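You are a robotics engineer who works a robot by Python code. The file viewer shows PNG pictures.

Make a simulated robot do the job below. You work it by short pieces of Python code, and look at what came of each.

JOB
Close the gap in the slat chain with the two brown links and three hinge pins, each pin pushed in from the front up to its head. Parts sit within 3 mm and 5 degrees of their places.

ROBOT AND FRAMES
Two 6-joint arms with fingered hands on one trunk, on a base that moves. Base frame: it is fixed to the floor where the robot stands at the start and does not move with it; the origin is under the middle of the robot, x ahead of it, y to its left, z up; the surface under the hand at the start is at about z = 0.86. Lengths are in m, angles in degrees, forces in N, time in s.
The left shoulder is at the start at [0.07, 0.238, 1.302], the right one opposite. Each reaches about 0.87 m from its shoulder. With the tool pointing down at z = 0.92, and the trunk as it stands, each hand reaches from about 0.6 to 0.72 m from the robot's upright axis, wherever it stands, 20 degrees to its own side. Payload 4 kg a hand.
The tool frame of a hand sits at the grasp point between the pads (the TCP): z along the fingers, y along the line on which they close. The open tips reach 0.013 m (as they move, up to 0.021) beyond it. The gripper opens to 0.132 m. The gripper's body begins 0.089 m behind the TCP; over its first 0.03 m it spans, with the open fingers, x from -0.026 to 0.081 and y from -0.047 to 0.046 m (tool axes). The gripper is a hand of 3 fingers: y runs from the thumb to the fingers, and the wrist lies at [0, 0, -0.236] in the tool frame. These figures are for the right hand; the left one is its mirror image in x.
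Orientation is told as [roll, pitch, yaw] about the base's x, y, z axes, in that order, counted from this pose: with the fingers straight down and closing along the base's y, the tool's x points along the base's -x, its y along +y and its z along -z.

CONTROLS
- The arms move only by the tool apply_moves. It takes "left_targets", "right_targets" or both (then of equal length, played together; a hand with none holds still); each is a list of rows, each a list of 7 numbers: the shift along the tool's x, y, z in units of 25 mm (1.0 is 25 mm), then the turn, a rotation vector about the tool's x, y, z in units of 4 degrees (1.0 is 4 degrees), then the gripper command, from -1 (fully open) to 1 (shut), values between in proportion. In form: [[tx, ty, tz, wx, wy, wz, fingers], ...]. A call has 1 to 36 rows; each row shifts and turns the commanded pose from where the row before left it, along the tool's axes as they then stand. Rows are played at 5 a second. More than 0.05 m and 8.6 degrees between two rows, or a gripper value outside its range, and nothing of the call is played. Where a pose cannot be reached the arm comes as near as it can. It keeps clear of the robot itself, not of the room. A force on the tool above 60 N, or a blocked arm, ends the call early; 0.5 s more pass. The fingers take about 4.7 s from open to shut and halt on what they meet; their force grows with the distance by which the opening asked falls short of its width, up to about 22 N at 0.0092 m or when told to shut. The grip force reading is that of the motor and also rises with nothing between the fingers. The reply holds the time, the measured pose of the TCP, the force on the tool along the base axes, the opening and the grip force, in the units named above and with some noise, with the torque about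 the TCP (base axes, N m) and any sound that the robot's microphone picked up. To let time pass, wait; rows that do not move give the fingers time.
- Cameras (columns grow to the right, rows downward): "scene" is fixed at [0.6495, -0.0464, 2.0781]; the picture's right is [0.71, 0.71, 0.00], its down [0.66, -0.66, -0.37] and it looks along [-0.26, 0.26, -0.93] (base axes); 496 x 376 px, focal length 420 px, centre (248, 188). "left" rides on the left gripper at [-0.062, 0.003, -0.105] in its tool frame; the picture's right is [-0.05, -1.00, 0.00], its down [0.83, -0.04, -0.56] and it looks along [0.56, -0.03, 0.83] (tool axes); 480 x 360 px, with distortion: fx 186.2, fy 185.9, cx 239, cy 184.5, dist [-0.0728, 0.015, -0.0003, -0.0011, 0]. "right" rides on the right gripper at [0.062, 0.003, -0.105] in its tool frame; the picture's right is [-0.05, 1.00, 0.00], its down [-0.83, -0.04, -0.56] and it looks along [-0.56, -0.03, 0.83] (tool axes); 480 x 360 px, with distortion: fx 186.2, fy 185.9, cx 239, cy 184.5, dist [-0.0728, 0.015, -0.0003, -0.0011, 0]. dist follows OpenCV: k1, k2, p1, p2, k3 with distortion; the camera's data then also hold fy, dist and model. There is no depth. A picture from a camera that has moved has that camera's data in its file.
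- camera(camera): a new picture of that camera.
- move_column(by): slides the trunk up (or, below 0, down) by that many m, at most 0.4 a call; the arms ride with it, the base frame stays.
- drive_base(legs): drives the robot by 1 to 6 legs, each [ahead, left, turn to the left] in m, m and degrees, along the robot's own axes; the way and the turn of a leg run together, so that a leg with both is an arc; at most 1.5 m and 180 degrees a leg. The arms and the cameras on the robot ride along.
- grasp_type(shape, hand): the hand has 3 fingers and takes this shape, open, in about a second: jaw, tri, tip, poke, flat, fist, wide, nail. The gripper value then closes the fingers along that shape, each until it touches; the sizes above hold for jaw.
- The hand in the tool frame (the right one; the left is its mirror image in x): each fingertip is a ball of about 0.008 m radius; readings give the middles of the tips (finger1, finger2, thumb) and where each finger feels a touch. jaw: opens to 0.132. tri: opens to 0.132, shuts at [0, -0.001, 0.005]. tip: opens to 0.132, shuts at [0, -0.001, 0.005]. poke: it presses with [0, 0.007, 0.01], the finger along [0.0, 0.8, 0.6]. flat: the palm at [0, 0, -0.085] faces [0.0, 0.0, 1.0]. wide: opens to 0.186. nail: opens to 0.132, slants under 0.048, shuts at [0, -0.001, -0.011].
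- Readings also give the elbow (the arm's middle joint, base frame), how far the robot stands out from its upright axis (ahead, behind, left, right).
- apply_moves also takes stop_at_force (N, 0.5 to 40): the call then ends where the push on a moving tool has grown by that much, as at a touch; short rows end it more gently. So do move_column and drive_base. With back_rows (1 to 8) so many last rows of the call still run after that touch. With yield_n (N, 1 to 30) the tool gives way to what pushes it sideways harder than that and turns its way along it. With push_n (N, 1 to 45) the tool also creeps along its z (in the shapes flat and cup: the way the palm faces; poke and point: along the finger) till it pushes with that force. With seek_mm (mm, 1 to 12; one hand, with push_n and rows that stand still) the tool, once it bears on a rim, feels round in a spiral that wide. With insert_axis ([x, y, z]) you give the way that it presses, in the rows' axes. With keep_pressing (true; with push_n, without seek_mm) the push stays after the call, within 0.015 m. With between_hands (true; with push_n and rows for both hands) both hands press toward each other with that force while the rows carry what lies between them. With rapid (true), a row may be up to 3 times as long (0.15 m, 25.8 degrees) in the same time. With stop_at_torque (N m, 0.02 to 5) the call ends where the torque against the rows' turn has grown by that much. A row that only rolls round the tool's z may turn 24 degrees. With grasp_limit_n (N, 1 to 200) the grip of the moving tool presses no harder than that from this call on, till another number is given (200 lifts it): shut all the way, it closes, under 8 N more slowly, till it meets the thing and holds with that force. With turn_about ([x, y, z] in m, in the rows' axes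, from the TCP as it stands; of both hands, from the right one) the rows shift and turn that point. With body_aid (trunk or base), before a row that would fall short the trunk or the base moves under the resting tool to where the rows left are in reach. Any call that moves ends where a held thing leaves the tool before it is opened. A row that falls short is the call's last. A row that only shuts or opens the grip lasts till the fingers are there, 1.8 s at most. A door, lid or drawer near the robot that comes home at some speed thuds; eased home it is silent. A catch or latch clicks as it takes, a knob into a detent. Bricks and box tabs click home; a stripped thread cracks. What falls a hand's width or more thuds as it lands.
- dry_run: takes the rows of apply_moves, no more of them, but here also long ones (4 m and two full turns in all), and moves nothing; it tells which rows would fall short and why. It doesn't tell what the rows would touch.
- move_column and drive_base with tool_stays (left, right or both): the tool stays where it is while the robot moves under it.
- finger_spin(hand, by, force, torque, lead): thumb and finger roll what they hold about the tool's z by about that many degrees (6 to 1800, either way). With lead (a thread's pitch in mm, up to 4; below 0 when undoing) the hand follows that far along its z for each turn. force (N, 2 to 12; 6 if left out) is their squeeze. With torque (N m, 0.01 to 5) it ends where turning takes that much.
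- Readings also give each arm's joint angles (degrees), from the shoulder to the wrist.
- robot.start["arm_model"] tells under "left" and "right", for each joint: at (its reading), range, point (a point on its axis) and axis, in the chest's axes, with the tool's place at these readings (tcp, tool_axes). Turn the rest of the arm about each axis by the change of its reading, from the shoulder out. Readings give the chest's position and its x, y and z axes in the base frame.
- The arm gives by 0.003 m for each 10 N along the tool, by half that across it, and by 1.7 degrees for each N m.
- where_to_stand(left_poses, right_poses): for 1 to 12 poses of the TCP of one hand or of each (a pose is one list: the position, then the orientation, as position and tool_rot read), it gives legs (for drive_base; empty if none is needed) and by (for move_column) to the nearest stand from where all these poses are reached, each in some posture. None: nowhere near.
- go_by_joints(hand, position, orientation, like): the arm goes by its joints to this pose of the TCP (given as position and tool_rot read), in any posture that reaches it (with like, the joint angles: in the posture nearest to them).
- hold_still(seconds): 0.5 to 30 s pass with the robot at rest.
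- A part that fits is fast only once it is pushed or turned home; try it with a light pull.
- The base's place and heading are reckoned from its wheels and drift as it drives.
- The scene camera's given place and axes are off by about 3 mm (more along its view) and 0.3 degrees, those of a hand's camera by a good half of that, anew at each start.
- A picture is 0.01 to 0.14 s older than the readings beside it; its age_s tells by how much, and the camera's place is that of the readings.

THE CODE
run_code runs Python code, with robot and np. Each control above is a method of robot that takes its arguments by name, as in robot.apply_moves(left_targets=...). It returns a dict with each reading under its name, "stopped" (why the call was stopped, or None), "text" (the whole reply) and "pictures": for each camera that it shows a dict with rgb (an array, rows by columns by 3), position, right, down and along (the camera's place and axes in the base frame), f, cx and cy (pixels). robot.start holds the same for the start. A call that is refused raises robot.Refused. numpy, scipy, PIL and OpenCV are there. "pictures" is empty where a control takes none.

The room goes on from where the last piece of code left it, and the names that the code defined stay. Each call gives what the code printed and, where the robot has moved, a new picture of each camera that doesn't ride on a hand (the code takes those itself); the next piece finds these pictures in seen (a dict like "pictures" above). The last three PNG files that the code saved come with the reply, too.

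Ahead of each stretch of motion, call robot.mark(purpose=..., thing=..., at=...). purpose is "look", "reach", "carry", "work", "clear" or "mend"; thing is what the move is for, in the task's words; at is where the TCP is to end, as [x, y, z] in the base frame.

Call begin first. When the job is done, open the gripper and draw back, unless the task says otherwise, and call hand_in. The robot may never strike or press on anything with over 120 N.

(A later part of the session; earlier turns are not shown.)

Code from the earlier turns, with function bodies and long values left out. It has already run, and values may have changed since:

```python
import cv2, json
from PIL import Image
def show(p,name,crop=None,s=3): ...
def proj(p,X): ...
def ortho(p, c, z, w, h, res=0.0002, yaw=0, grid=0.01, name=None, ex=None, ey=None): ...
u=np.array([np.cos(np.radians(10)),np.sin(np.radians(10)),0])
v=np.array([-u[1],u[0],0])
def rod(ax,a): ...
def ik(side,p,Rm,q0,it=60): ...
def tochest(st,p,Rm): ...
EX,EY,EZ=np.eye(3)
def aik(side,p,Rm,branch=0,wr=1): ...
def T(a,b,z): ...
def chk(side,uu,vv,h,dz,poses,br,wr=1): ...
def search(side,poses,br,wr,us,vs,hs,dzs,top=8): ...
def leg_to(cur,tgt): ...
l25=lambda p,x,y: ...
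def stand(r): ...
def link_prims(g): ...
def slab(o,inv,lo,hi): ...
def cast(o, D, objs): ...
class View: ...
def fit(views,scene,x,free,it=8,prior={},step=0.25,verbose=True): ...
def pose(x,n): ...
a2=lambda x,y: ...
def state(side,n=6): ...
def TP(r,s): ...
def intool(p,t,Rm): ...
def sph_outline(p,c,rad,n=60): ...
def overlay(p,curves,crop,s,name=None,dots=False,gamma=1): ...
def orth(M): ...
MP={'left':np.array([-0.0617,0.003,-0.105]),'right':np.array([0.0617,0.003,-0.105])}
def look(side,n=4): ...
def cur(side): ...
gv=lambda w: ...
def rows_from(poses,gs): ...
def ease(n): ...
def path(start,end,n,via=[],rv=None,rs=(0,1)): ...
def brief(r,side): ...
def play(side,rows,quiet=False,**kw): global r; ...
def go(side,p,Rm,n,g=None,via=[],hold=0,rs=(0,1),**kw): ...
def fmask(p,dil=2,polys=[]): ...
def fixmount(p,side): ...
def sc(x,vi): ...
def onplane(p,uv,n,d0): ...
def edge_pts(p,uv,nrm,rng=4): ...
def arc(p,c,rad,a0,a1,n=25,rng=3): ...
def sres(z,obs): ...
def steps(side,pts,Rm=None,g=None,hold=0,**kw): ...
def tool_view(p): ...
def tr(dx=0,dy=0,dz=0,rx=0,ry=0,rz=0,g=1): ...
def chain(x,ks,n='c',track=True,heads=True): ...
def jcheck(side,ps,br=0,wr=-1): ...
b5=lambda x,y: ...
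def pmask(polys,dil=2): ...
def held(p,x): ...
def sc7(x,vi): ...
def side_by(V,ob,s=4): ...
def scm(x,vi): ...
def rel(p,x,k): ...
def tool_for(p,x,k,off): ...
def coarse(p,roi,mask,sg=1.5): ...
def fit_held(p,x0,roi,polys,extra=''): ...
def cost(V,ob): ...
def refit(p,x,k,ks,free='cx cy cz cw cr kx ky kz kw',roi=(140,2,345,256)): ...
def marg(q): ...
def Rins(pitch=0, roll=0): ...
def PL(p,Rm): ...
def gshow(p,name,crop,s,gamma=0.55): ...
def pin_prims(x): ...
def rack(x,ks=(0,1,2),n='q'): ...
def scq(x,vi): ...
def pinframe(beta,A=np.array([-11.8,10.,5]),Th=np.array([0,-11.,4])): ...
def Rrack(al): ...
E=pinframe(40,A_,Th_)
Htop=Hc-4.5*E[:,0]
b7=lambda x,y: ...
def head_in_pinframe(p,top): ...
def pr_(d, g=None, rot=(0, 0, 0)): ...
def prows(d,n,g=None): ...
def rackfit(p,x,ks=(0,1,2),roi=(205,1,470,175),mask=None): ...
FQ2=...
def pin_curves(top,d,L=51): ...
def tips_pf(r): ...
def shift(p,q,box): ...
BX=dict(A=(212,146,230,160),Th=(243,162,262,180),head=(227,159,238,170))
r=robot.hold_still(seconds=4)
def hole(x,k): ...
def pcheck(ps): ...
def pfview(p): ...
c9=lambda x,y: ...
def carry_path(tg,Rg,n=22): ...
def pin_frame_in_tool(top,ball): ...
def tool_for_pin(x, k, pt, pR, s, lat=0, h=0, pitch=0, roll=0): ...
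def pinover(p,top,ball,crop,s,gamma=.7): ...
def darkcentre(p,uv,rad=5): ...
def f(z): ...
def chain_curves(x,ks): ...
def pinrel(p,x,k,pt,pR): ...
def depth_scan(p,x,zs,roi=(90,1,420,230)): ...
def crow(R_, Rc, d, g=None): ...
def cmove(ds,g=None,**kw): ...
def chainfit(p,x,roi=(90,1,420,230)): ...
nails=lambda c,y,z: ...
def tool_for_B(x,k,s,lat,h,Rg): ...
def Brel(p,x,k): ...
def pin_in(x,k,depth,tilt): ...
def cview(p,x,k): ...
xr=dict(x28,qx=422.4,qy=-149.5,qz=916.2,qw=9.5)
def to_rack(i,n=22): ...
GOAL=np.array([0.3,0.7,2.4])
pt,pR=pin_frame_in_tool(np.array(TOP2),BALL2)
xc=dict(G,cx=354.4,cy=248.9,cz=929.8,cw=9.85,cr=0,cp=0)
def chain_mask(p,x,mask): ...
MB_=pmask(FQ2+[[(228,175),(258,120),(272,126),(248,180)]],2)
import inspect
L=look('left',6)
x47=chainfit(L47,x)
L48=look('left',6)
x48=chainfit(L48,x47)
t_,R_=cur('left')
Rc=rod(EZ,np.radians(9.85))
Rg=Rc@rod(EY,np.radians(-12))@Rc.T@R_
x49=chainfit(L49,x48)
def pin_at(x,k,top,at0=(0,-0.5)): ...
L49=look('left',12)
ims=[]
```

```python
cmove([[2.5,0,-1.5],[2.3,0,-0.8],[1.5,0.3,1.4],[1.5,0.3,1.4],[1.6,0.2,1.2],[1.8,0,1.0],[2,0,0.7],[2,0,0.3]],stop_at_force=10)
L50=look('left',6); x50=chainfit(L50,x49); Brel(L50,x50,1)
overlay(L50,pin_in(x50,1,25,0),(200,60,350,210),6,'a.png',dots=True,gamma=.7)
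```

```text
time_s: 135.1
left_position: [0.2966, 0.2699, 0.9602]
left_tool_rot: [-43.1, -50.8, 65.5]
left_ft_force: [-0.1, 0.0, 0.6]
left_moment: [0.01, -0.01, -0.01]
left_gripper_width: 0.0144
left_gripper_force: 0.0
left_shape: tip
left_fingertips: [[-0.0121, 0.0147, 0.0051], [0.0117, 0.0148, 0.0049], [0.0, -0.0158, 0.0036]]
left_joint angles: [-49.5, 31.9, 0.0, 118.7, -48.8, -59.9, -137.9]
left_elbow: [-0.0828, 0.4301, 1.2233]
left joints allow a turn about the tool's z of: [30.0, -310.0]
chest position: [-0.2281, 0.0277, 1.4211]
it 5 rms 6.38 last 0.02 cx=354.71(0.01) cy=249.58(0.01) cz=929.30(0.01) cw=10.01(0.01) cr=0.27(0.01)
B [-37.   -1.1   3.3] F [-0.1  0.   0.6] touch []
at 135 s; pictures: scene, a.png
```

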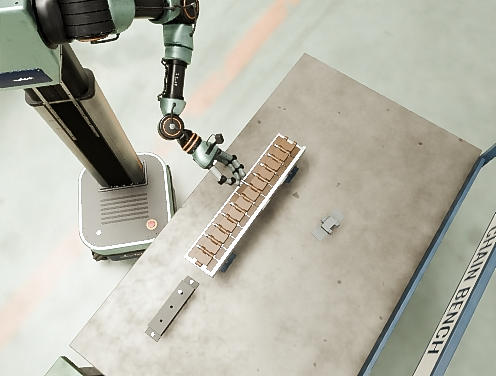

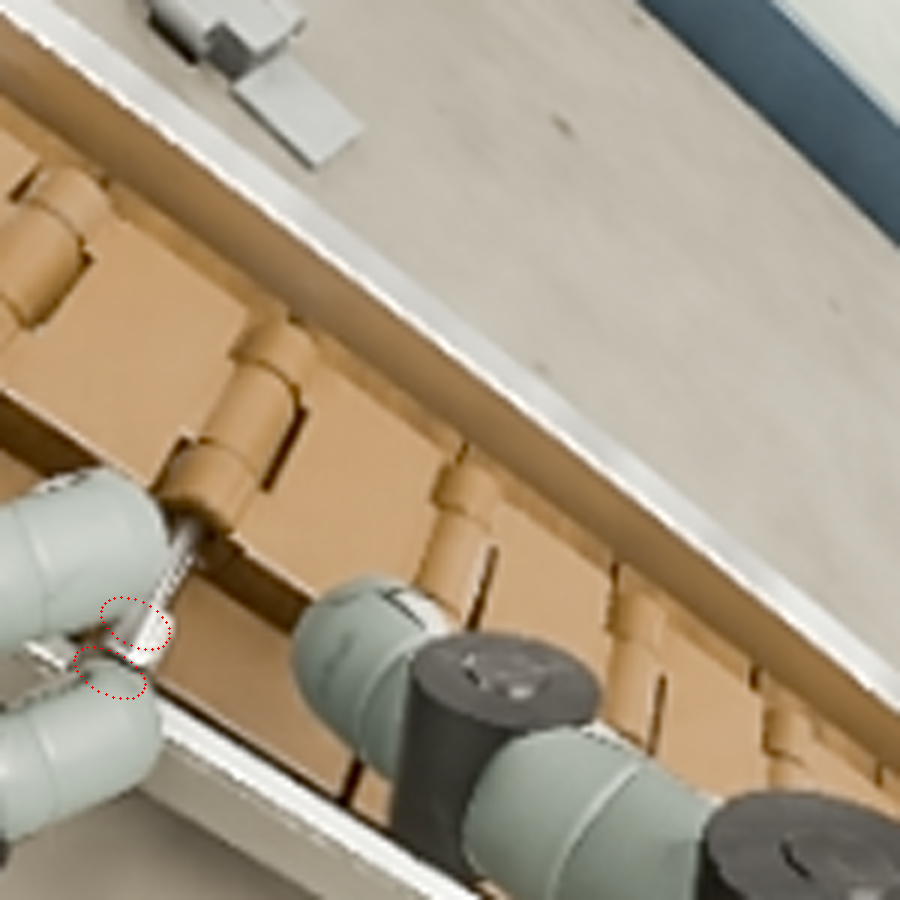

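```python
cmove([[2.5,0,0],[3,0,0],[3,0,0],[3,0,0],[2.5,0,0],[2,0,0],[1.5,0,0],[1,0,0],[0.8,0,0],[0.7,0,0],[0,0,0],[0,0,0]],stop_at_force=9)
L51=look('left',6); x51=chainfit(L51,x50); Brel(L51,x51,1)
overlay(L51,pin_in(x51,1,43.1,0),(180,80,330,230),6,'a.png',dots=True,gamma=.7)
```

```text
time_s: 138.1
left_position: [0.3156, 0.2729, 0.9619]
left_tool_rot: [-42.8, -50.7, 65.4]
left_ft_force: [-5.5, -1.4, 1.6]
left_mean force: [-4.78, -1.02, 0.38]
left_moment: [0.0, 0.09, 0.07]
left_gripper_width: 0.0138
left_gripper_force: 0.0
left_shape: tip
left_fingertips: [[-0.0121, 0.0147, 0.0051], [0.0117, 0.0148, 0.0049], [0.0, -0.0158, 0.0036]]
left_touch: [-, [0.0071, 0.0141, 0.0134], -]
left_joint angles: [-47.6, 35.3, 0.0, 117.3, -45.3, -60.6, -137.7]
left_elbow: [-0.0631, 0.4308, 1.2226]
left joints allow a turn about the tool's z of: [30.0, -310.0]
chest position: [-0.2309, 0.0271, 1.4209]
it 7 rms 4.33 last 0.02 cx=354.05(0.02) cy=249.27(0.01) cz=929.76(0.02) cw=10.12(0.01) cr=0.24(0.01)
B [-18.8  -1.    3.7] F [-4.9 -0.2  0.4] touch [None, array([-9.3,  1.5,  3.9]), None]
at 138 s; pictures: scene, a.png
```

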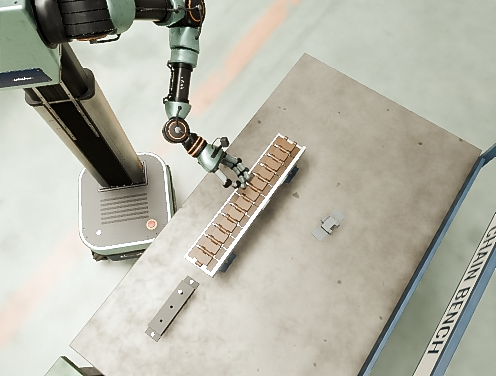

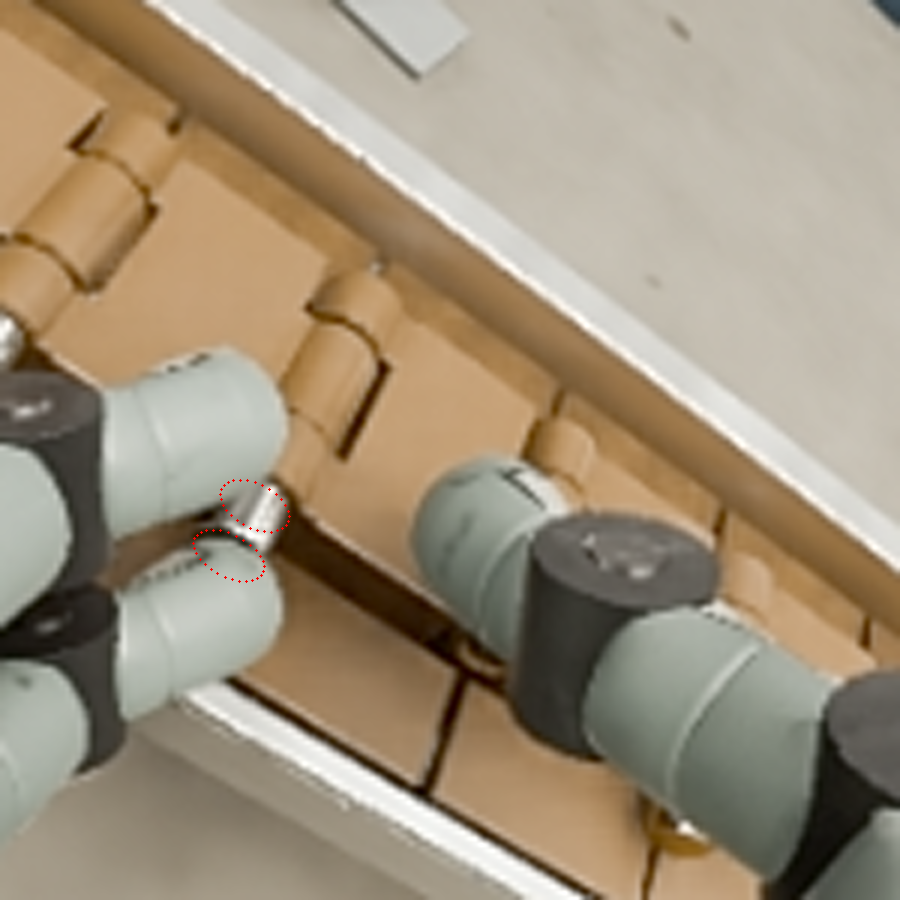

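```python
cmove([[0.7,0,0],[0.6,0,0],[0,0,0],[0,0,0]],stop_at_force=8,quiet=True)
L52=look('left',6); x52=chainfit(L52,x51); Brel(L52,x52,1); print(r['stopped'], r.get('sound'))
robot.mark(purpose='clear',thing='second hinge pin',at=list(map(float,L52['t']+Rc@np.array([-0.035,0,0.0025]))))
cmove([[-4,0,0],[-9,0,.5],[-12,0,1],[-10,0,1]])
L53=look('left',8); x53=chainfit(L53,x52); Brel(L53,x53,1)
overlay(L53,pin_in(x53,1,43.1,0)+pin_in(x53,2,43.1,0),(170,50,320,200),6,'a.png',dots=True,gamma=.7)
ortho(L53,pose(x53,'c')[0],x53['cz']/1000+0.014,0.2,0.1,res=0.00013,yaw=x53['cw'],name='b.png');
```

```text
it 7 rms 4.19 last 0.03 cx=353.86(0.02) cy=249.14(0.01) cz=929.93(0.02) cw=10.05(0.01) cr=0.20(0.01)
B [-18.8  -1.1   3.6] F [-5.1 -0.1  0.6] touch [None, array([-9.1,  1.9,  2.9]), None]
None None
time_s: 140.4
left_position: [0.2837, 0.2675, 0.9636]
left_tool_rot: [-43.0, -50.7, 65.5]
left_ft_force: [0.4, 0.2, 0.4]
left_moment: [-0.01, 0.02, -0.01]
left_gripper_width: 0.0143
left_gripper_force: 0.1
left_shape: tip
left_fingertips: [[-0.0121, 0.0147, 0.0051], [0.0117, 0.0148, 0.0049], [0.0, -0.0158, 0.0036]]
left_joint angles: [-51.4, 30.3, 0.0, 120.4, -50.6, -60.1, -138.0]
left_elbow: [-0.0988, 0.4248, 1.2277]
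left joints allow a turn about the tool's z of: [30.0, -310.0]
chest position: [-0.2292, 0.0281, 1.4207]
it 7 rms 7.43 last 0.02 cx=353.63(0.02) cy=249.19(0.01) cz=929.42(0.01) cw=9.78(0.01) cr=0.04(0.01)
B [-50.2  -0.4   6.4] F [0.4 0.1 0.4] touch []
at 140 s; pictures: scene, a.png, b.png
```

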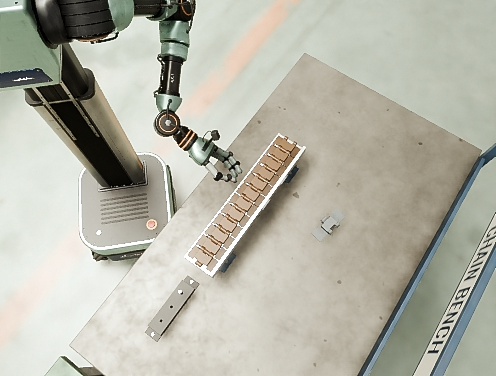

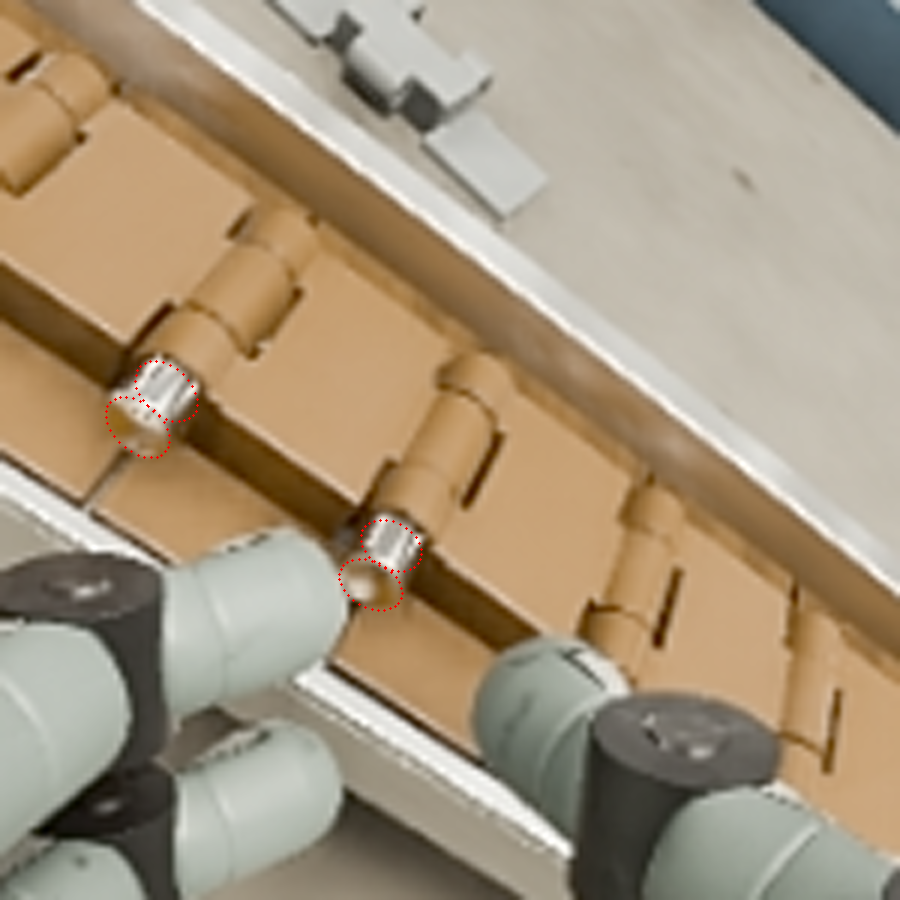

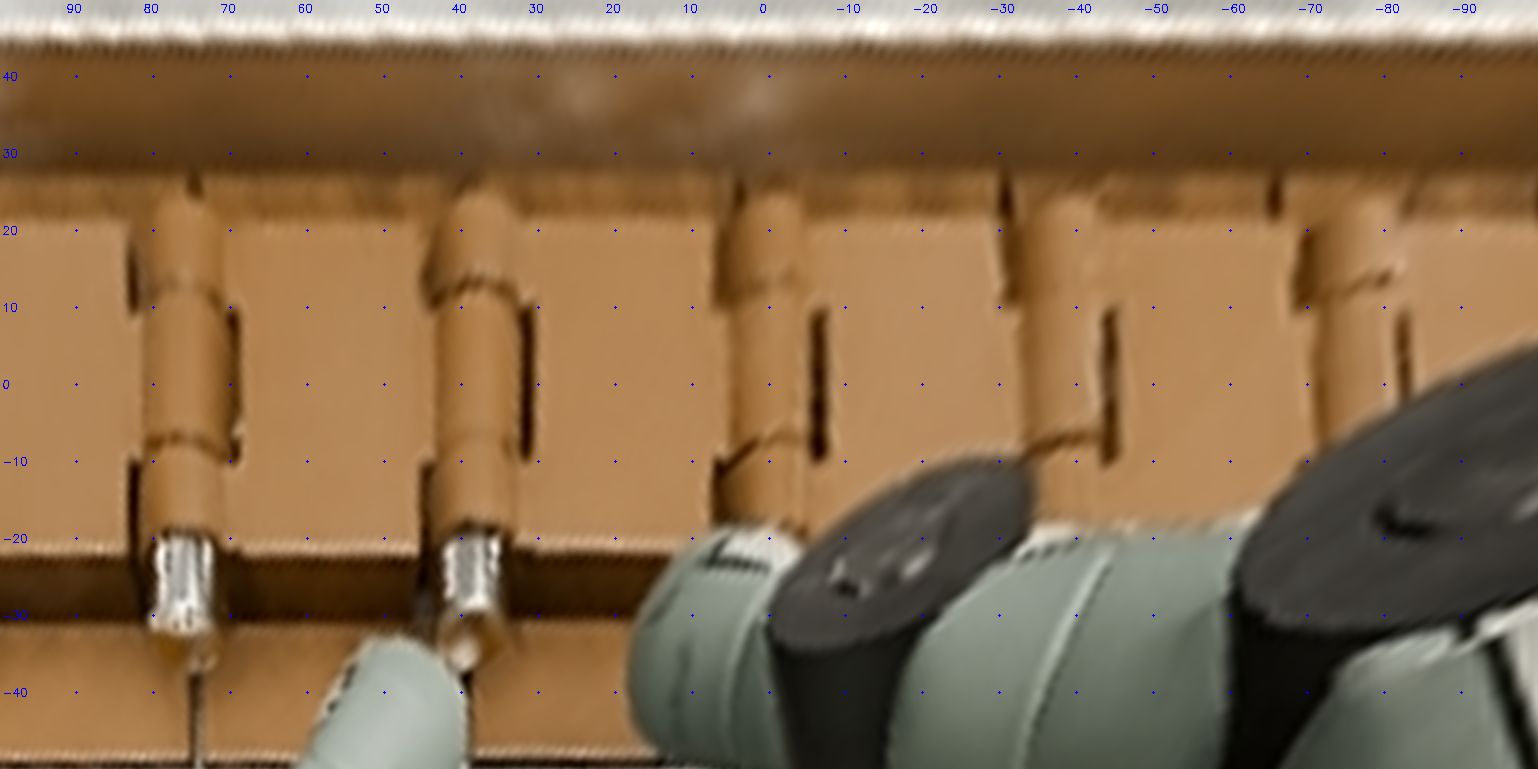

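```python
ps,tg=to_rack(2); rows=rows_from(ps,[gv(.014)]*22)
print(robot.dry_run(left_targets=rows)['text'])
pcheck(ps)
print('rack',[np.round([a[0]@u,a[0]@v,a[0][2]],3) for a in rack(xr)[:3]])
hp,_=hole(xc,0); print('hole0',hp@u,hp@v,hp[2]); print(u,v)
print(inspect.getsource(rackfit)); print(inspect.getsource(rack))
show(seen['scene'],'a.png',(120,200,280,360),6)
```

```text
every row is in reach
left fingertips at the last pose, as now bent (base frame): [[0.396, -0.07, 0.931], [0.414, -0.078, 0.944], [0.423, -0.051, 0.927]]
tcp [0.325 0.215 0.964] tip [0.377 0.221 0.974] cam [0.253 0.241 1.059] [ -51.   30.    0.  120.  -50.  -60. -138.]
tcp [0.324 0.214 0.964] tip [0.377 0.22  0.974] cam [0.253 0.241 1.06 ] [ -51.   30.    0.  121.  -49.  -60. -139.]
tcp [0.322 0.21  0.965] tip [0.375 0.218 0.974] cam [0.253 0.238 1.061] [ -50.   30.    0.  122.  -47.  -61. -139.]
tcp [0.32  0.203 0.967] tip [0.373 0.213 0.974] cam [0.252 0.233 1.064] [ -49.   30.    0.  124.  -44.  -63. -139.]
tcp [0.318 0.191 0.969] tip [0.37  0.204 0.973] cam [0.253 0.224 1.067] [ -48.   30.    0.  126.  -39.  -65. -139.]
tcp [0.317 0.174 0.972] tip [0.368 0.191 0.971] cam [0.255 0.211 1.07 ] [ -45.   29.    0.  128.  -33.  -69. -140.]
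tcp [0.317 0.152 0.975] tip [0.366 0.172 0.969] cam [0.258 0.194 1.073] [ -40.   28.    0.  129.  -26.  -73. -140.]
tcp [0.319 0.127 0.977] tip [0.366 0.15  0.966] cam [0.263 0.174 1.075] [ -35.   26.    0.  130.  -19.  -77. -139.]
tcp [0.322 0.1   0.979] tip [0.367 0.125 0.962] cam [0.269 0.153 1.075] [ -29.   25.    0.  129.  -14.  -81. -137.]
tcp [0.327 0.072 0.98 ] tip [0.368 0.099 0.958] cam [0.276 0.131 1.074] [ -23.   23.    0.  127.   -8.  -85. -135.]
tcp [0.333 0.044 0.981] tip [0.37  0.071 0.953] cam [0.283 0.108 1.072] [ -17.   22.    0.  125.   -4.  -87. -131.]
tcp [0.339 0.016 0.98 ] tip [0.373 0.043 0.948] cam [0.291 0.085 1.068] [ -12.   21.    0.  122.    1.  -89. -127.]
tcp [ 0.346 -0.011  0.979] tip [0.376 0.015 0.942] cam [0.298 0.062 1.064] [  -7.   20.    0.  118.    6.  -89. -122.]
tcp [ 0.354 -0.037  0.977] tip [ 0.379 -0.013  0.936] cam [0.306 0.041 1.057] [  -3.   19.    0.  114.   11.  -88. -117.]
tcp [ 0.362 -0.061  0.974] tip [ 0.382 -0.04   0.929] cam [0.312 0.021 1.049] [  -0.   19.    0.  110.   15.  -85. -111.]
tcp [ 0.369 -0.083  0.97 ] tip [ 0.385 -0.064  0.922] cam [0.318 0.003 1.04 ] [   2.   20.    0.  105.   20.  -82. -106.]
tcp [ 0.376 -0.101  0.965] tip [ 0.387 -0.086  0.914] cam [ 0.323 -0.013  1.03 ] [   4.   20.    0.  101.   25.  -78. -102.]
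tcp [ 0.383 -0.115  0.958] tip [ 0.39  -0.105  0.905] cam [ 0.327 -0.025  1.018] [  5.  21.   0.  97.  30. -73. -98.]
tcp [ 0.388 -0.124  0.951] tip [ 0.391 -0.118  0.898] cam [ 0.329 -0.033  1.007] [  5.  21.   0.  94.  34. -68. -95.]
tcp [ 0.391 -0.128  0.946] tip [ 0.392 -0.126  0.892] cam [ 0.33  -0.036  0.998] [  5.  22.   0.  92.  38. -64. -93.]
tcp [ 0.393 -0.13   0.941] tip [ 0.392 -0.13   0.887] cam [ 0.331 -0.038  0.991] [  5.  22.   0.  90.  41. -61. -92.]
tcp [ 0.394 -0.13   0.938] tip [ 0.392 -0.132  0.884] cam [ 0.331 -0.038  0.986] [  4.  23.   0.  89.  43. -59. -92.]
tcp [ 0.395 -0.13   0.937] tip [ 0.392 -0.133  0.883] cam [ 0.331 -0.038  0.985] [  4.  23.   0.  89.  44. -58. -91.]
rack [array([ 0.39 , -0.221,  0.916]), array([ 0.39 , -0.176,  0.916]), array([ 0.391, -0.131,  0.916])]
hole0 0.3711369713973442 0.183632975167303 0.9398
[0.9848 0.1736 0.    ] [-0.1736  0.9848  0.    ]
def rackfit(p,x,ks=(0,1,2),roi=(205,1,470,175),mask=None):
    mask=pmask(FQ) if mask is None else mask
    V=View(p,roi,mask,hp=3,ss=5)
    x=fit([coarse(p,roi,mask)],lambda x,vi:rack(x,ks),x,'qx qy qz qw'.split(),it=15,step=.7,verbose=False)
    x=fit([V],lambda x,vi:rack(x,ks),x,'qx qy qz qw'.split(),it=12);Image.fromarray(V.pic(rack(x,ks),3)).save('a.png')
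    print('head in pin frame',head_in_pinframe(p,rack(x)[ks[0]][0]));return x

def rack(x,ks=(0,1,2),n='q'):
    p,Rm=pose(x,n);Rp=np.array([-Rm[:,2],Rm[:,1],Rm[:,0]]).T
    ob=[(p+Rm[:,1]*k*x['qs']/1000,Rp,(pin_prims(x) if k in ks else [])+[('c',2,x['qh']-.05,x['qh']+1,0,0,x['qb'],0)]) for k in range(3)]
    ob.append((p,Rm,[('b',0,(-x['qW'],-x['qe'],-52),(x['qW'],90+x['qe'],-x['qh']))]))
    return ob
at 140 s; pictures: scene, a.png
```

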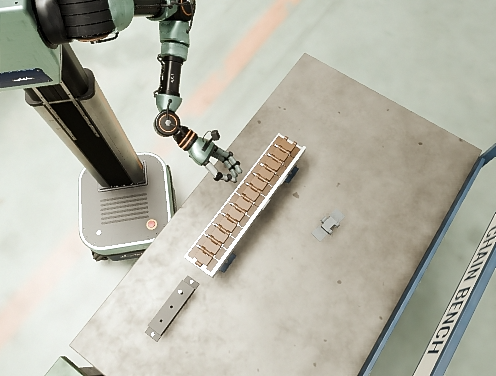

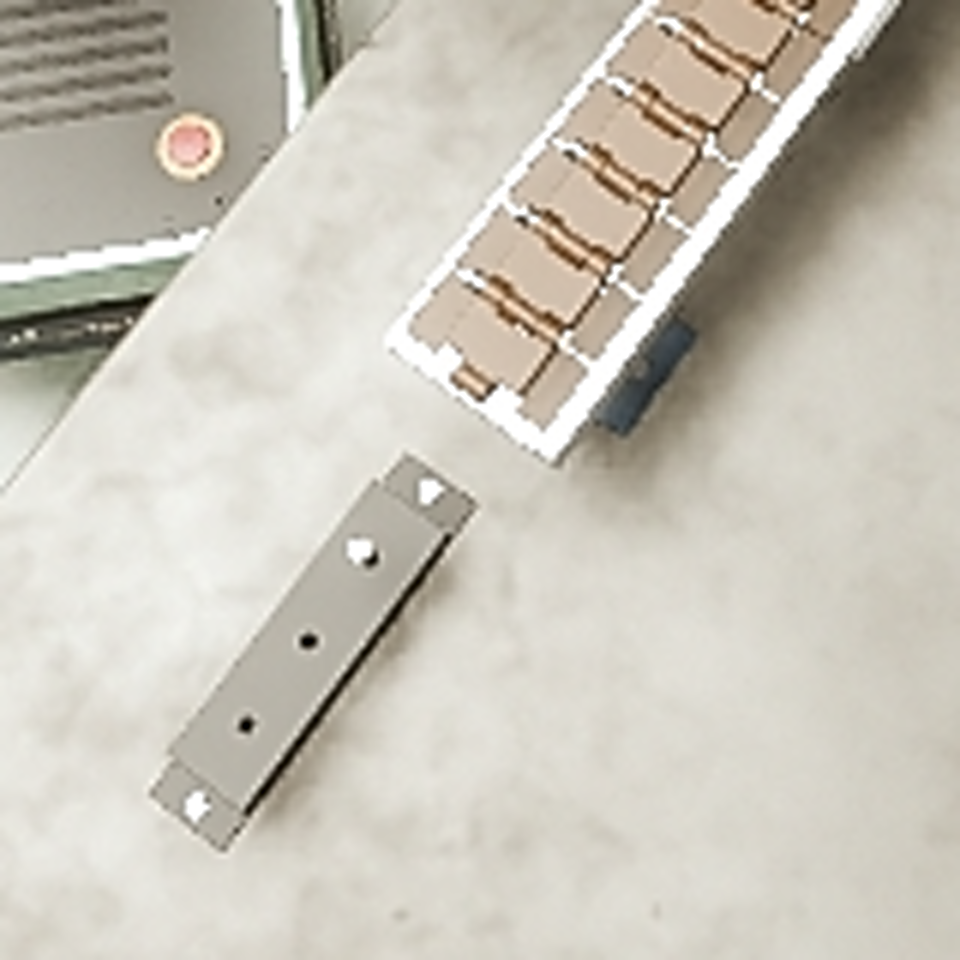

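```python
UV=np.array([u,v,[0,0,1]])
Rg=Rrack(120); print('tool axes (u,v,z) cols\n',np.round(UV@Rg,3)); print('tcp',UV@tg)
print({k:round(float(val),1) for k,val in xc.items()})
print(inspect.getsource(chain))
for nm,pt_ in dict(wrist=[0,0,-.236],body1=[.026,.047,-.089],body2=[.026,-.047,-.089],body3=[-.081,.047,-.089],body4=[-.081,-.047,-.089],b5=[.028,.06,-.138],b6=[-.028,.06,-.138],b7=[-.028,-.06,-.138],b8=[.028,-.06,-.138],f1=[-.024,.06,-.04],f2=[.024,.06,-.04],th=[0,-.06,-.04],cam=MP['left']).items():
    print(nm,np.round(UV@(tg+Rg@np.array(pt_)),3))
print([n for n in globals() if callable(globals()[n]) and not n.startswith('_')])
```

```text
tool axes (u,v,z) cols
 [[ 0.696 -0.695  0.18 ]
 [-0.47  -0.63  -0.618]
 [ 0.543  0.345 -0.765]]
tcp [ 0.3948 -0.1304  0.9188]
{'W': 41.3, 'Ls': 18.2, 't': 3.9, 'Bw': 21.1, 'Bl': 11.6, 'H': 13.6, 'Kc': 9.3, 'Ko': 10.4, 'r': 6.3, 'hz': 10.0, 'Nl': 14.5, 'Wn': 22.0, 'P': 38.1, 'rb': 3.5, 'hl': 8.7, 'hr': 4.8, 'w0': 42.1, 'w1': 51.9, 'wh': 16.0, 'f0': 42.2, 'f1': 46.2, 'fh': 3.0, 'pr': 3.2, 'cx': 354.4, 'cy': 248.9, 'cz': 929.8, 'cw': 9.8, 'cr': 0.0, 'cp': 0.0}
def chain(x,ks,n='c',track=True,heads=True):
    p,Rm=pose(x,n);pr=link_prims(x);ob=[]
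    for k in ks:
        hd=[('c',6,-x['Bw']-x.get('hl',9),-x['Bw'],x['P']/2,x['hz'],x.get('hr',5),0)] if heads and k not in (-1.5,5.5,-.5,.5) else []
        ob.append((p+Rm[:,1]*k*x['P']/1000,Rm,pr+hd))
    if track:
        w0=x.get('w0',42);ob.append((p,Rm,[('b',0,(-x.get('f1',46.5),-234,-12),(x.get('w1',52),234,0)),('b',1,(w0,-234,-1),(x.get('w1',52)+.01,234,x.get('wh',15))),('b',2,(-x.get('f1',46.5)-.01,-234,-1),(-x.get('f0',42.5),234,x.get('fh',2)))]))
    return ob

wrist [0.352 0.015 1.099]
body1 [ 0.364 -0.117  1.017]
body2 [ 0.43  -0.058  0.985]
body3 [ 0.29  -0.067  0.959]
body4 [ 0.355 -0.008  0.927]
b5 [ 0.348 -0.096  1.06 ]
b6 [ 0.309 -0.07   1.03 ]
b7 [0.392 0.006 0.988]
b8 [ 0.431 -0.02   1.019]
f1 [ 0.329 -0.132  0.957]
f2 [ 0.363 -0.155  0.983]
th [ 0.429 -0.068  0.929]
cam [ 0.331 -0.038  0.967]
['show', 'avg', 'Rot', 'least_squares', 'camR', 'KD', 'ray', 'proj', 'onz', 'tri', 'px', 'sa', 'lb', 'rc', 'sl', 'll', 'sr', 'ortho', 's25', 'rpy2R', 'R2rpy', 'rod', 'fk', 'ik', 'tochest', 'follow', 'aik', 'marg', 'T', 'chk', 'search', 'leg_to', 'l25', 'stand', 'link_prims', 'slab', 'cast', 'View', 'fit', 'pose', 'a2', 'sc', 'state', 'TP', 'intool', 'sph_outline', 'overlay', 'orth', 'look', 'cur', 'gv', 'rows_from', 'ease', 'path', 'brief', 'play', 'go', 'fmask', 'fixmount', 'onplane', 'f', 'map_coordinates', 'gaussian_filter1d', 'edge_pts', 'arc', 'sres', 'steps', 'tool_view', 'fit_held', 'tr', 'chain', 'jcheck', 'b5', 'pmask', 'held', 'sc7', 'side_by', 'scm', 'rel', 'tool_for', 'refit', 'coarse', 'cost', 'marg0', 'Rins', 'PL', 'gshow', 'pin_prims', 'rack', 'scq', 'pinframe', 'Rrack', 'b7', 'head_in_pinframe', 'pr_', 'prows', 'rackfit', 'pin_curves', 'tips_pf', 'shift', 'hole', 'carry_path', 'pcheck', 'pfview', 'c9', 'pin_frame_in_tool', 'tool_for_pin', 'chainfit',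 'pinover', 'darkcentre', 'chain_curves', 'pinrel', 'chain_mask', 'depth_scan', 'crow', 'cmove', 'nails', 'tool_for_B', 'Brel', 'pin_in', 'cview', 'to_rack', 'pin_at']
at 140 s; pictures: none, as the robot has not moved
```

```python
def toolortho(p,xp,name):
    ys=np.arange(0.09,-0.09,-0.0002);zs=np.arange(0.02,-0.12,-0.0002)
    Y,Z=np.meshgrid(ys,zs);X=np.stack([np.full_like(Y,xp),Y,Z],-1).reshape(-1,3)
    uv=proj(p,p['t']+X@p['R'].T).reshape(*Y.shape,2).astype(np.float32)
    im=cv2.remap((255*(np.clip(p['rgb'],0,255)/255)**.6).astype(np.uint8),uv[...,0],uv[...,1],cv2.INTER_CUBIC)
    for y in range(-80,90,10):
        cv2.putText(im,str(y),(int((90-y)*5)-10,12),0,.38,(0,0,255),1)
        for z in range(-110,20,10): cv2.circle(im,(int((90-y)*5),int((20-z)*5)),1,(255,0,0),-1)
    for z in range(-110,20,10): cv2.putText(im,str(z),(2,int((20-z)*5)+4),0,.38,(0,0,255),1)
    Image.fromarray(im).save(name)
toolortho(L53,-0.0105,'a.png'); show(L53,'b.png',None,2); show(seen['scene'],'c.png',(170,115,260,195),10)
```

```text
at 140 s; pictures: a.png, b.png, c.png
```

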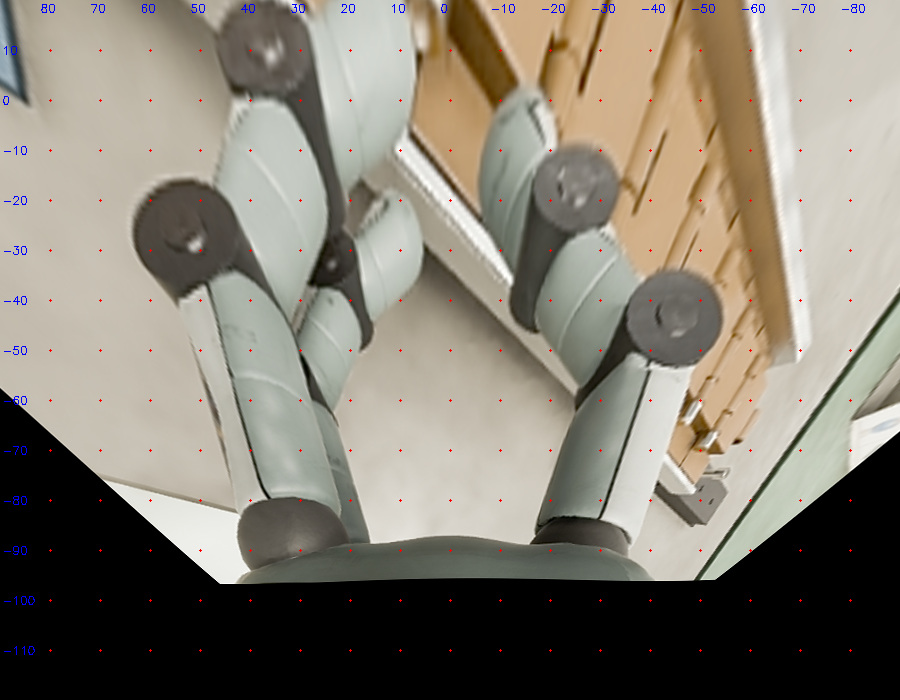

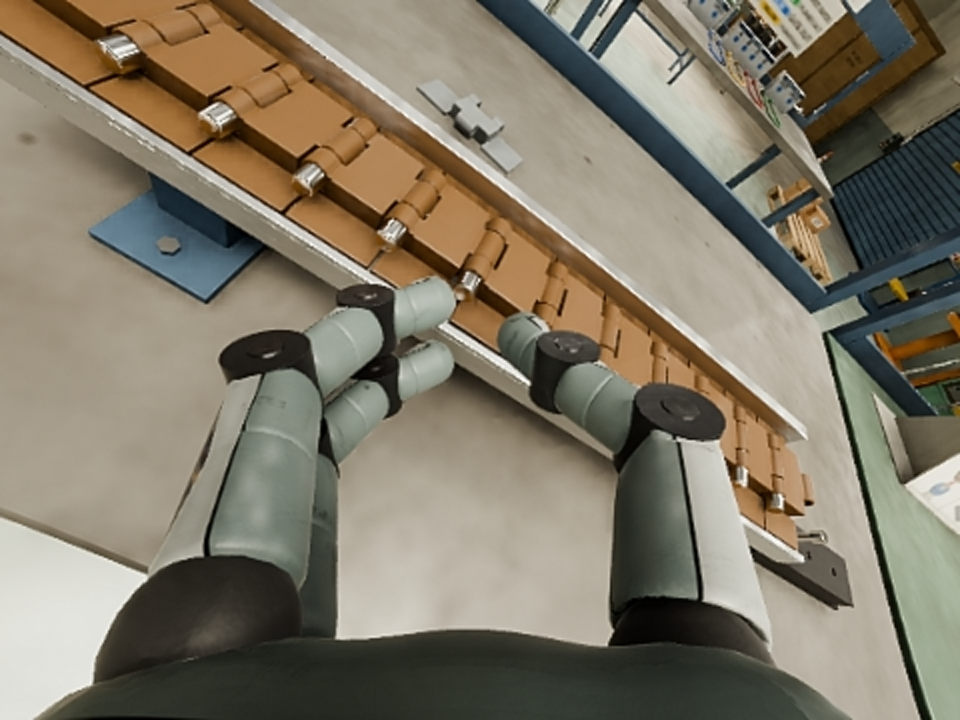

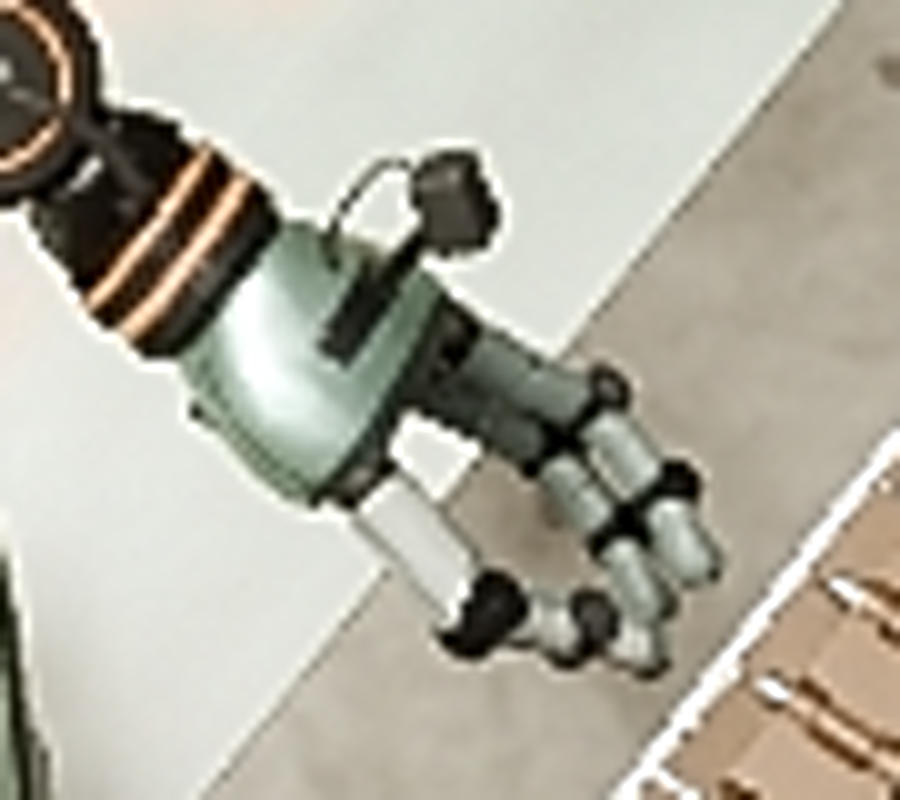

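```python
def seg(a,b,rad,n=6): return [(np.array(a)+(np.array(b)-np.array(a))*t,rad) for t in np.linspace(0,1,n)]
HS={'thumb':seg([0,-15.8,3.6],[0,-25,-17],10)+seg([0,-25,-17],[0,-45,-43],12)+seg([0,-45,-43],[0,-26,-92],14),
    'fA':seg([-12,14.7,5],[-12,26,-15],10)+seg([-12,26,-15],[-12,41,-44],12)+seg([-12,41,-44],[-12,25,-92],14),
    'fB':seg([12,14.7,5],[12,26,-15],10)+seg([12,26,-15],[12,41,-44],12)+seg([12,41,-44],[12,25,-92],14),
    'palm':[(np.array([a,b,-89.]),0) for a in (-26,26) for b in (-47,0,47)],
    'cam':[(np.array([-68,3,-114.]),24)]}
def clear(p,Rm,extra={}):
    c,Rc_=pose(xc,'c');out={}
    for nm,sp in {**HS,**extra}.items():
        dm=1e9
        for q,rad in sp:
            w=Rc_.T@(p+Rm@q/1000-c)*1000
            for lo,hi in [((-46.2,-236,-70),(52,236,4)),((-30,-236,0),(52,236,16.5))]:
                dm=min(dm,np.linalg.norm(np.maximum(0,np.maximum(np.array(lo)-w,w-np.array(hi))))-rad)
        out[nm]=round(float(dm),1)
    return out
for p_,R_ in ps: print(clear(p_,R_))
print('grasp',clear(tg,Rg))
for yw in (100,110,130,140):
    R2=Rrack(yw);t2=rack(xr)[2][0]-R2@(Htop+E@GOAL)/1000
    print(yw,np.round(UV@R2[:,2],2),clear(t2,R2),aik('left',*tochest(stand(r),t2,R2),0,-1))
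```

```text
{'thumb': 27.3, 'fA': 25.2, 'fB': 18.4, 'palm': 118.8, 'cam': 142.6}
{'thumb': 28.0, 'fA': 25.8, 'fB': 19.3, 'palm': 119.6, 'cam': 143.2}
{'thumb': 29.8, 'fA': 27.2, 'fB': 21.7, 'palm': 121.8, 'cam': 144.6}
{'thumb': 32.2, 'fA': 29.3, 'fB': 25.0, 'palm': 125.0, 'cam': 146.7}
{'thumb': 34.8, 'fA': 31.9, 'fB': 28.8, 'palm': 128.9, 'cam': 148.8}
{'thumb': 37.1, 'fA': 34.5, 'fB': 32.4, 'palm': 133.1, 'cam': 150.0}
{'thumb': 38.2, 'fA': 36.3, 'fB': 34.9, 'palm': 135.7, 'cam': 149.7}
{'thumb': 37.9, 'fA': 36.7, 'fB': 35.9, 'palm': 137.0, 'cam': 147.7}
{'thumb': 36.6, 'fA': 36.0, 'fB': 35.5, 'palm': 137.5, 'cam': 144.2}
{'thumb': 34.4, 'fA': 34.3, 'fB': 34.2, 'palm': 137.0, 'cam': 139.3}
{'thumb': 31.6, 'fA': 31.7, 'fB': 32.3, 'palm': 133.0, 'cam': 133.2}
{'thumb': 28.7, 'fA': 28.6, 'fB': 30.3, 'palm': 127.7, 'cam': 125.9}
{'thumb': 25.9, 'fA': 24.4, 'fB': 25.9, 'palm': 121.5, 'cam': 117.5}
{'thumb': 22.6, 'fA': 18.4, 'fB': 20.6, 'palm': 114.4, 'cam': 108.2}
{'thumb': 18.5, 'fA': 12.2, 'fB': 26.4, 'palm': 106.3, 'cam': 97.8}
{'thumb': 23.6, 'fA': 21.4, 'fB': 43.0, 'palm': 97.4, 'cam': 86.6}
{'thumb': 33.3, 'fA': 38.8, 'fB': 59.6, 'palm': 86.7, 'cam': 74.6}
{'thumb': 33.8, 'fA': 53.7, 'fB': 72.8, 'palm': 71.4, 'cam': 61.9}
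{'thumb': 26.1, 'fA': 61.2, 'fB': 78.9, 'palm': 57.3, 'cam': 51.0}
{'thumb': 19.2, 'fA': 63.3, 'fB': 80.3, 'palm': 45.3, 'cam': 42.5}
{'thumb': 14.2, 'fA': 59.7, 'fB': 76.5, 'palm': 36.2, 'cam': 36.5}
{'thumb': 11.3, 'fA': 57.0, 'fB': 73.5, 'palm': 30.5, 'cam': 33.0}
{'thumb': 10.2, 'fA': 55.7, 'fB': 72.2, 'palm': 28.3, 'cam': 31.7}
grasp {'thumb': 3.3, 'fA': 41.6, 'fB': 58.0, 'palm': 10.3, 'cam': 17.8}
100 [-0.04 -0.64 -0.77] {'thumb': 12.4, 'fA': 34.0, 'fB': 54.3, 'palm': 10.3, 'cam': -0.2} [  12.1912   24.0999    0.       73.8012   58.5425  -65.8065 -120.4703]
110 [ 0.07 -0.64 -0.77] {'thumb': 7.2, 'fA': 37.0, 'fB': 56.0, 'palm': 10.3, 'cam': 6.1} [   7.8294   23.2993    0.       80.1967   52.6145  -60.2398 -107.5702]
130 [ 0.28 -0.58 -0.77] {'thumb': 1.3, 'fA': 47.6, 'fB': 60.6, 'palm': 10.3, 'cam': 27.9} [  2.1434  18.7906   0.      89.4282  33.0549 -53.8128 -80.0938]
140 [ 0.38 -0.52 -0.77] {'thumb': 1.0, 'fA': 55.1, 'fB': 64.1, 'palm': 10.4, 'cam': 38.9} [  0.8002  15.1439   0.      92.2173  20.9746 -53.2484 -66.6233]
at 140 s; pictures: none, as the robot has not moved
```

```python
Rg=Rrack(116);top=rack(xr)[2][0];tg=top+[0,0,0.018]-Rg@(Htop+E@GOAL)/1000;st=cur('left')
ps=path(st,(tg,Rg),20,[st[0]-0.07*v-0.03*u+[0,0,0.02],tg-0.02*u-0.004*v+[0,0,0.08]])
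print([min(clear(*a).values()) for a in ps], clear(tg-[0,0,0.018],Rg))
rows=rows_from(ps,[gv(.014)]*20)
d=robot.dry_run(left_targets=rows)['text'];print(d)
assert d.startswith('every row')
robot.mark(purpose='reach',thing='third hinge pin',at=list(map(float,tg-[0,0,0.018])))
play('left',rows)
L54=look('left',6); xq54=rackfit(L54,xr,ks=(2,),roi=(175,1,400,175),mask=pmask(FQ2,1))
show(L54,'b.png',None,2)
```

```text
[18.4, 19.4, 22.0, 25.6, 29.6, 33.2, 35.7, 36.9, 37.2, 36.8, 33.2, 28.5, 23.1, 19.6, 32.2, 41.2, 35.6, 25.5, 18.0, 13.6, 12.2] {'thumb': 4.7, 'fA': 39.7, 'fB': 57.1, 'palm': 10.3, 'cam': 14.0}
every row is in reach
left fingertips at the last pose, as now bent (base frame): [[0.395, -0.069, 0.931], [0.413, -0.079, 0.944], [0.423, -0.051, 0.927]]
Traceback (most recent call last):
  File "code104", line 9, in <module>
    play('left',rows)
    ~~~~^^^^^^^^^^^^^
  File "code22", line 30, in play
    r=robot.apply_moves(**{side+'_targets':rows},**kw);GR[side]=rows[-1][6]
Refused: row 6 steps farther than a row can; nothing moved
at 140 s; pictures: scene
```

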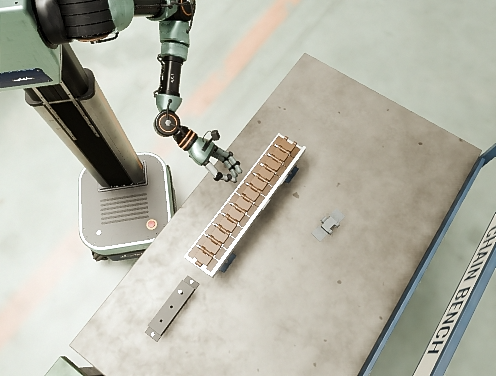

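```python
ps=path(st,(tg,Rg),23,[st[0]-0.07*v-0.03*u+[0,0,0.02],tg-0.02*u-0.004*v+[0,0,0.08]])
rows=rows_from(ps,[gv(.014)]*23)
A=np.array(rows);print(np.linalg.norm(A[:,:3],axis=1).max()*25,np.linalg.norm(A[:,3:6],axis=1).max()*4)
robot.mark(purpose='reach',thing='third hinge pin',at=list(map(float,tg-[0,0,0.018])))
play('left',rows)
L54=look('left',6); xq54=rackfit(L54,xr,ks=(2,),roi=(175,1,400,175),mask=pmask(FQ2,1))
show(L54,'b.png',None,2)
```

```text
27.92278366560167 7.652561731573347
time_s: 145.3
left_position: [0.4119, -0.0609, 0.935]
left_tool_rot: [24.3, 32.7, 152.1]
left_ft_force: [-0.4, 0.4, -1.0]
left_moment: [0.03, 0.03, -0.03]
left_gripper_width: 0.0144
left_gripper_force: 0.0
left_shape: tip
left_fingertips: [[-0.0121, 0.0147, 0.0051], [0.0117, 0.0148, 0.0049], [0.0, -0.0158, 0.0036]]
left_joint angles: [4.9, 23.5, 0.0, 87.2, 47.4, -59.5, -96.5]
left_elbow: [0.0909, 0.2523, 1.1345]
left joints allow a turn about the tool's z of: [70.0, -270.0]
chest position: [-0.2267, 0.0266, 1.4214]
it 11 rms 11.53 last 0.01 qx=423.00(0.02) qy=-149.52(0.02) qz=915.21(0.03) qw=9.72(0.02)
head in pin frame [16.8463  0.8405  3.6889]
at 145 s; pictures: scene, a.png, b.png
```

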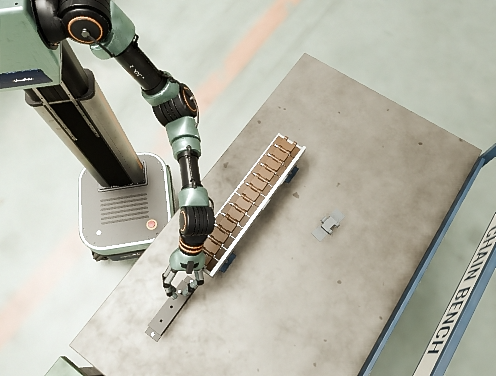

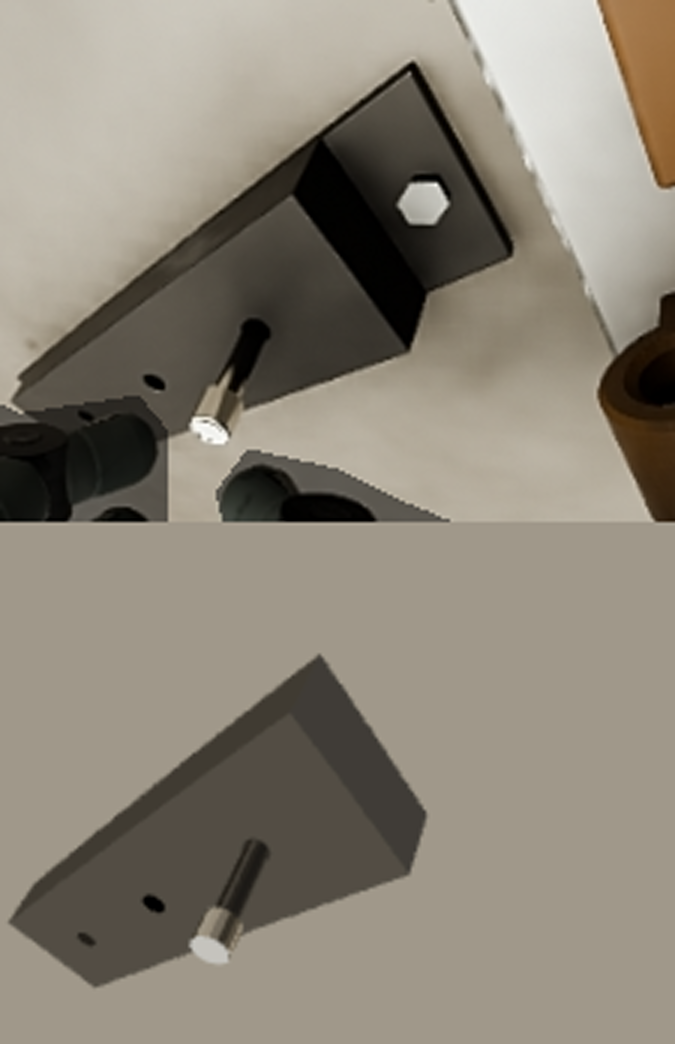

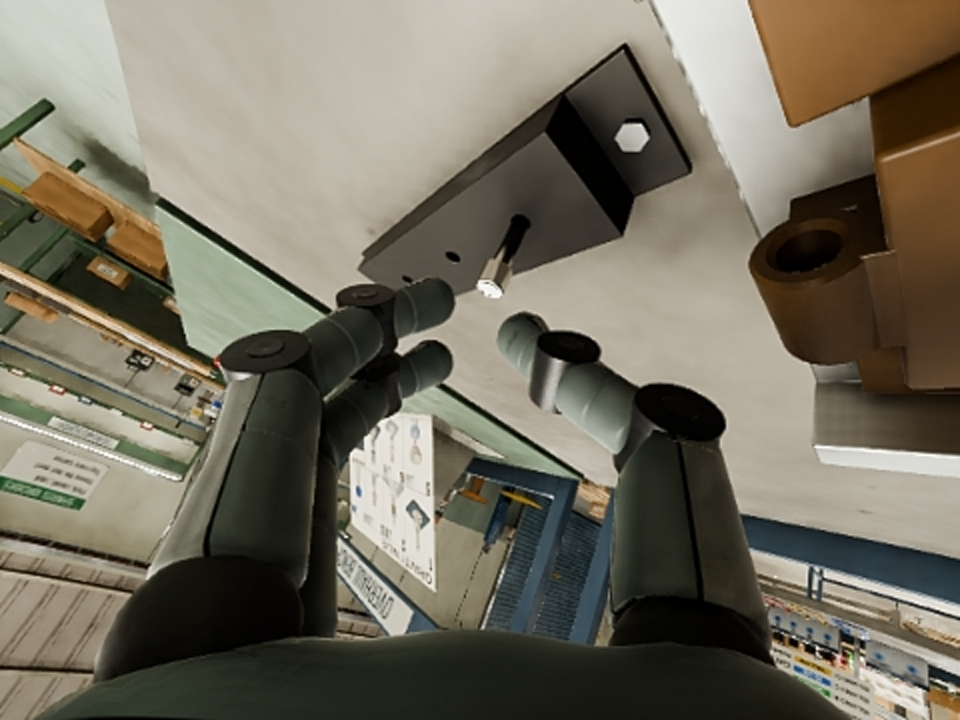

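```python
dd=head_in_pinframe(L54,rack(xq54)[2][0])-GOAL; print(dd)
play('left',prows(dd,5),stop_at_force=4)
L55=look('left',6); xq55=rackfit(L55,xq54,ks=(2,),roi=(175,1,370,185),mask=pmask(FQ2,1))
print(head_in_pinframe(L55,rack(xq55)[2][0])-GOAL)
tp=rack(xq55)[2][0]
overlay(L55,pin_curves(tp,np.array([0,0,-1.]))[:2],(200,110,290,200),10,'c.png',dots=True,gamma=.6)
show(L55,'b.png',None,2)
```

```text
[16.5463  0.1405  1.2889]
time_s: 146.8
left_position: [0.4112, -0.06, 0.9187]
left_tool_rot: [24.3, 32.8, 152.1]
left_ft_force: [-0.1, 0.0, -0.1]
left_moment: [0.02, -0.01, 0.01]
left_gripper_width: 0.0144
left_gripper_force: 0.1
left_shape: tip
left_fingertips: [[-0.0121, 0.0147, 0.0051], [0.0117, 0.0148, 0.0049], [0.0, -0.0158, 0.0036]]
left_joint angles: [4.9, 22.7, 0.0, 84.6, 47.8, -57.6, -98.9]
left_elbow: [0.0841, 0.2494, 1.1314]
left joints allow a turn about the tool's z of: [70.0, -270.0]
chest position: [-0.2268, 0.0266, 1.4214]
it 10 rms 12.62 last 0.02 qx=421.86(0.02) qy=-149.00(0.02) qz=916.55(0.03) qw=9.58(0.02)
head in pin frame [0.7181 0.8047 2.4563]
[0.4181 0.1047 0.0563]
at 147 s; pictures: scene, a.png, c.png, b.png
```

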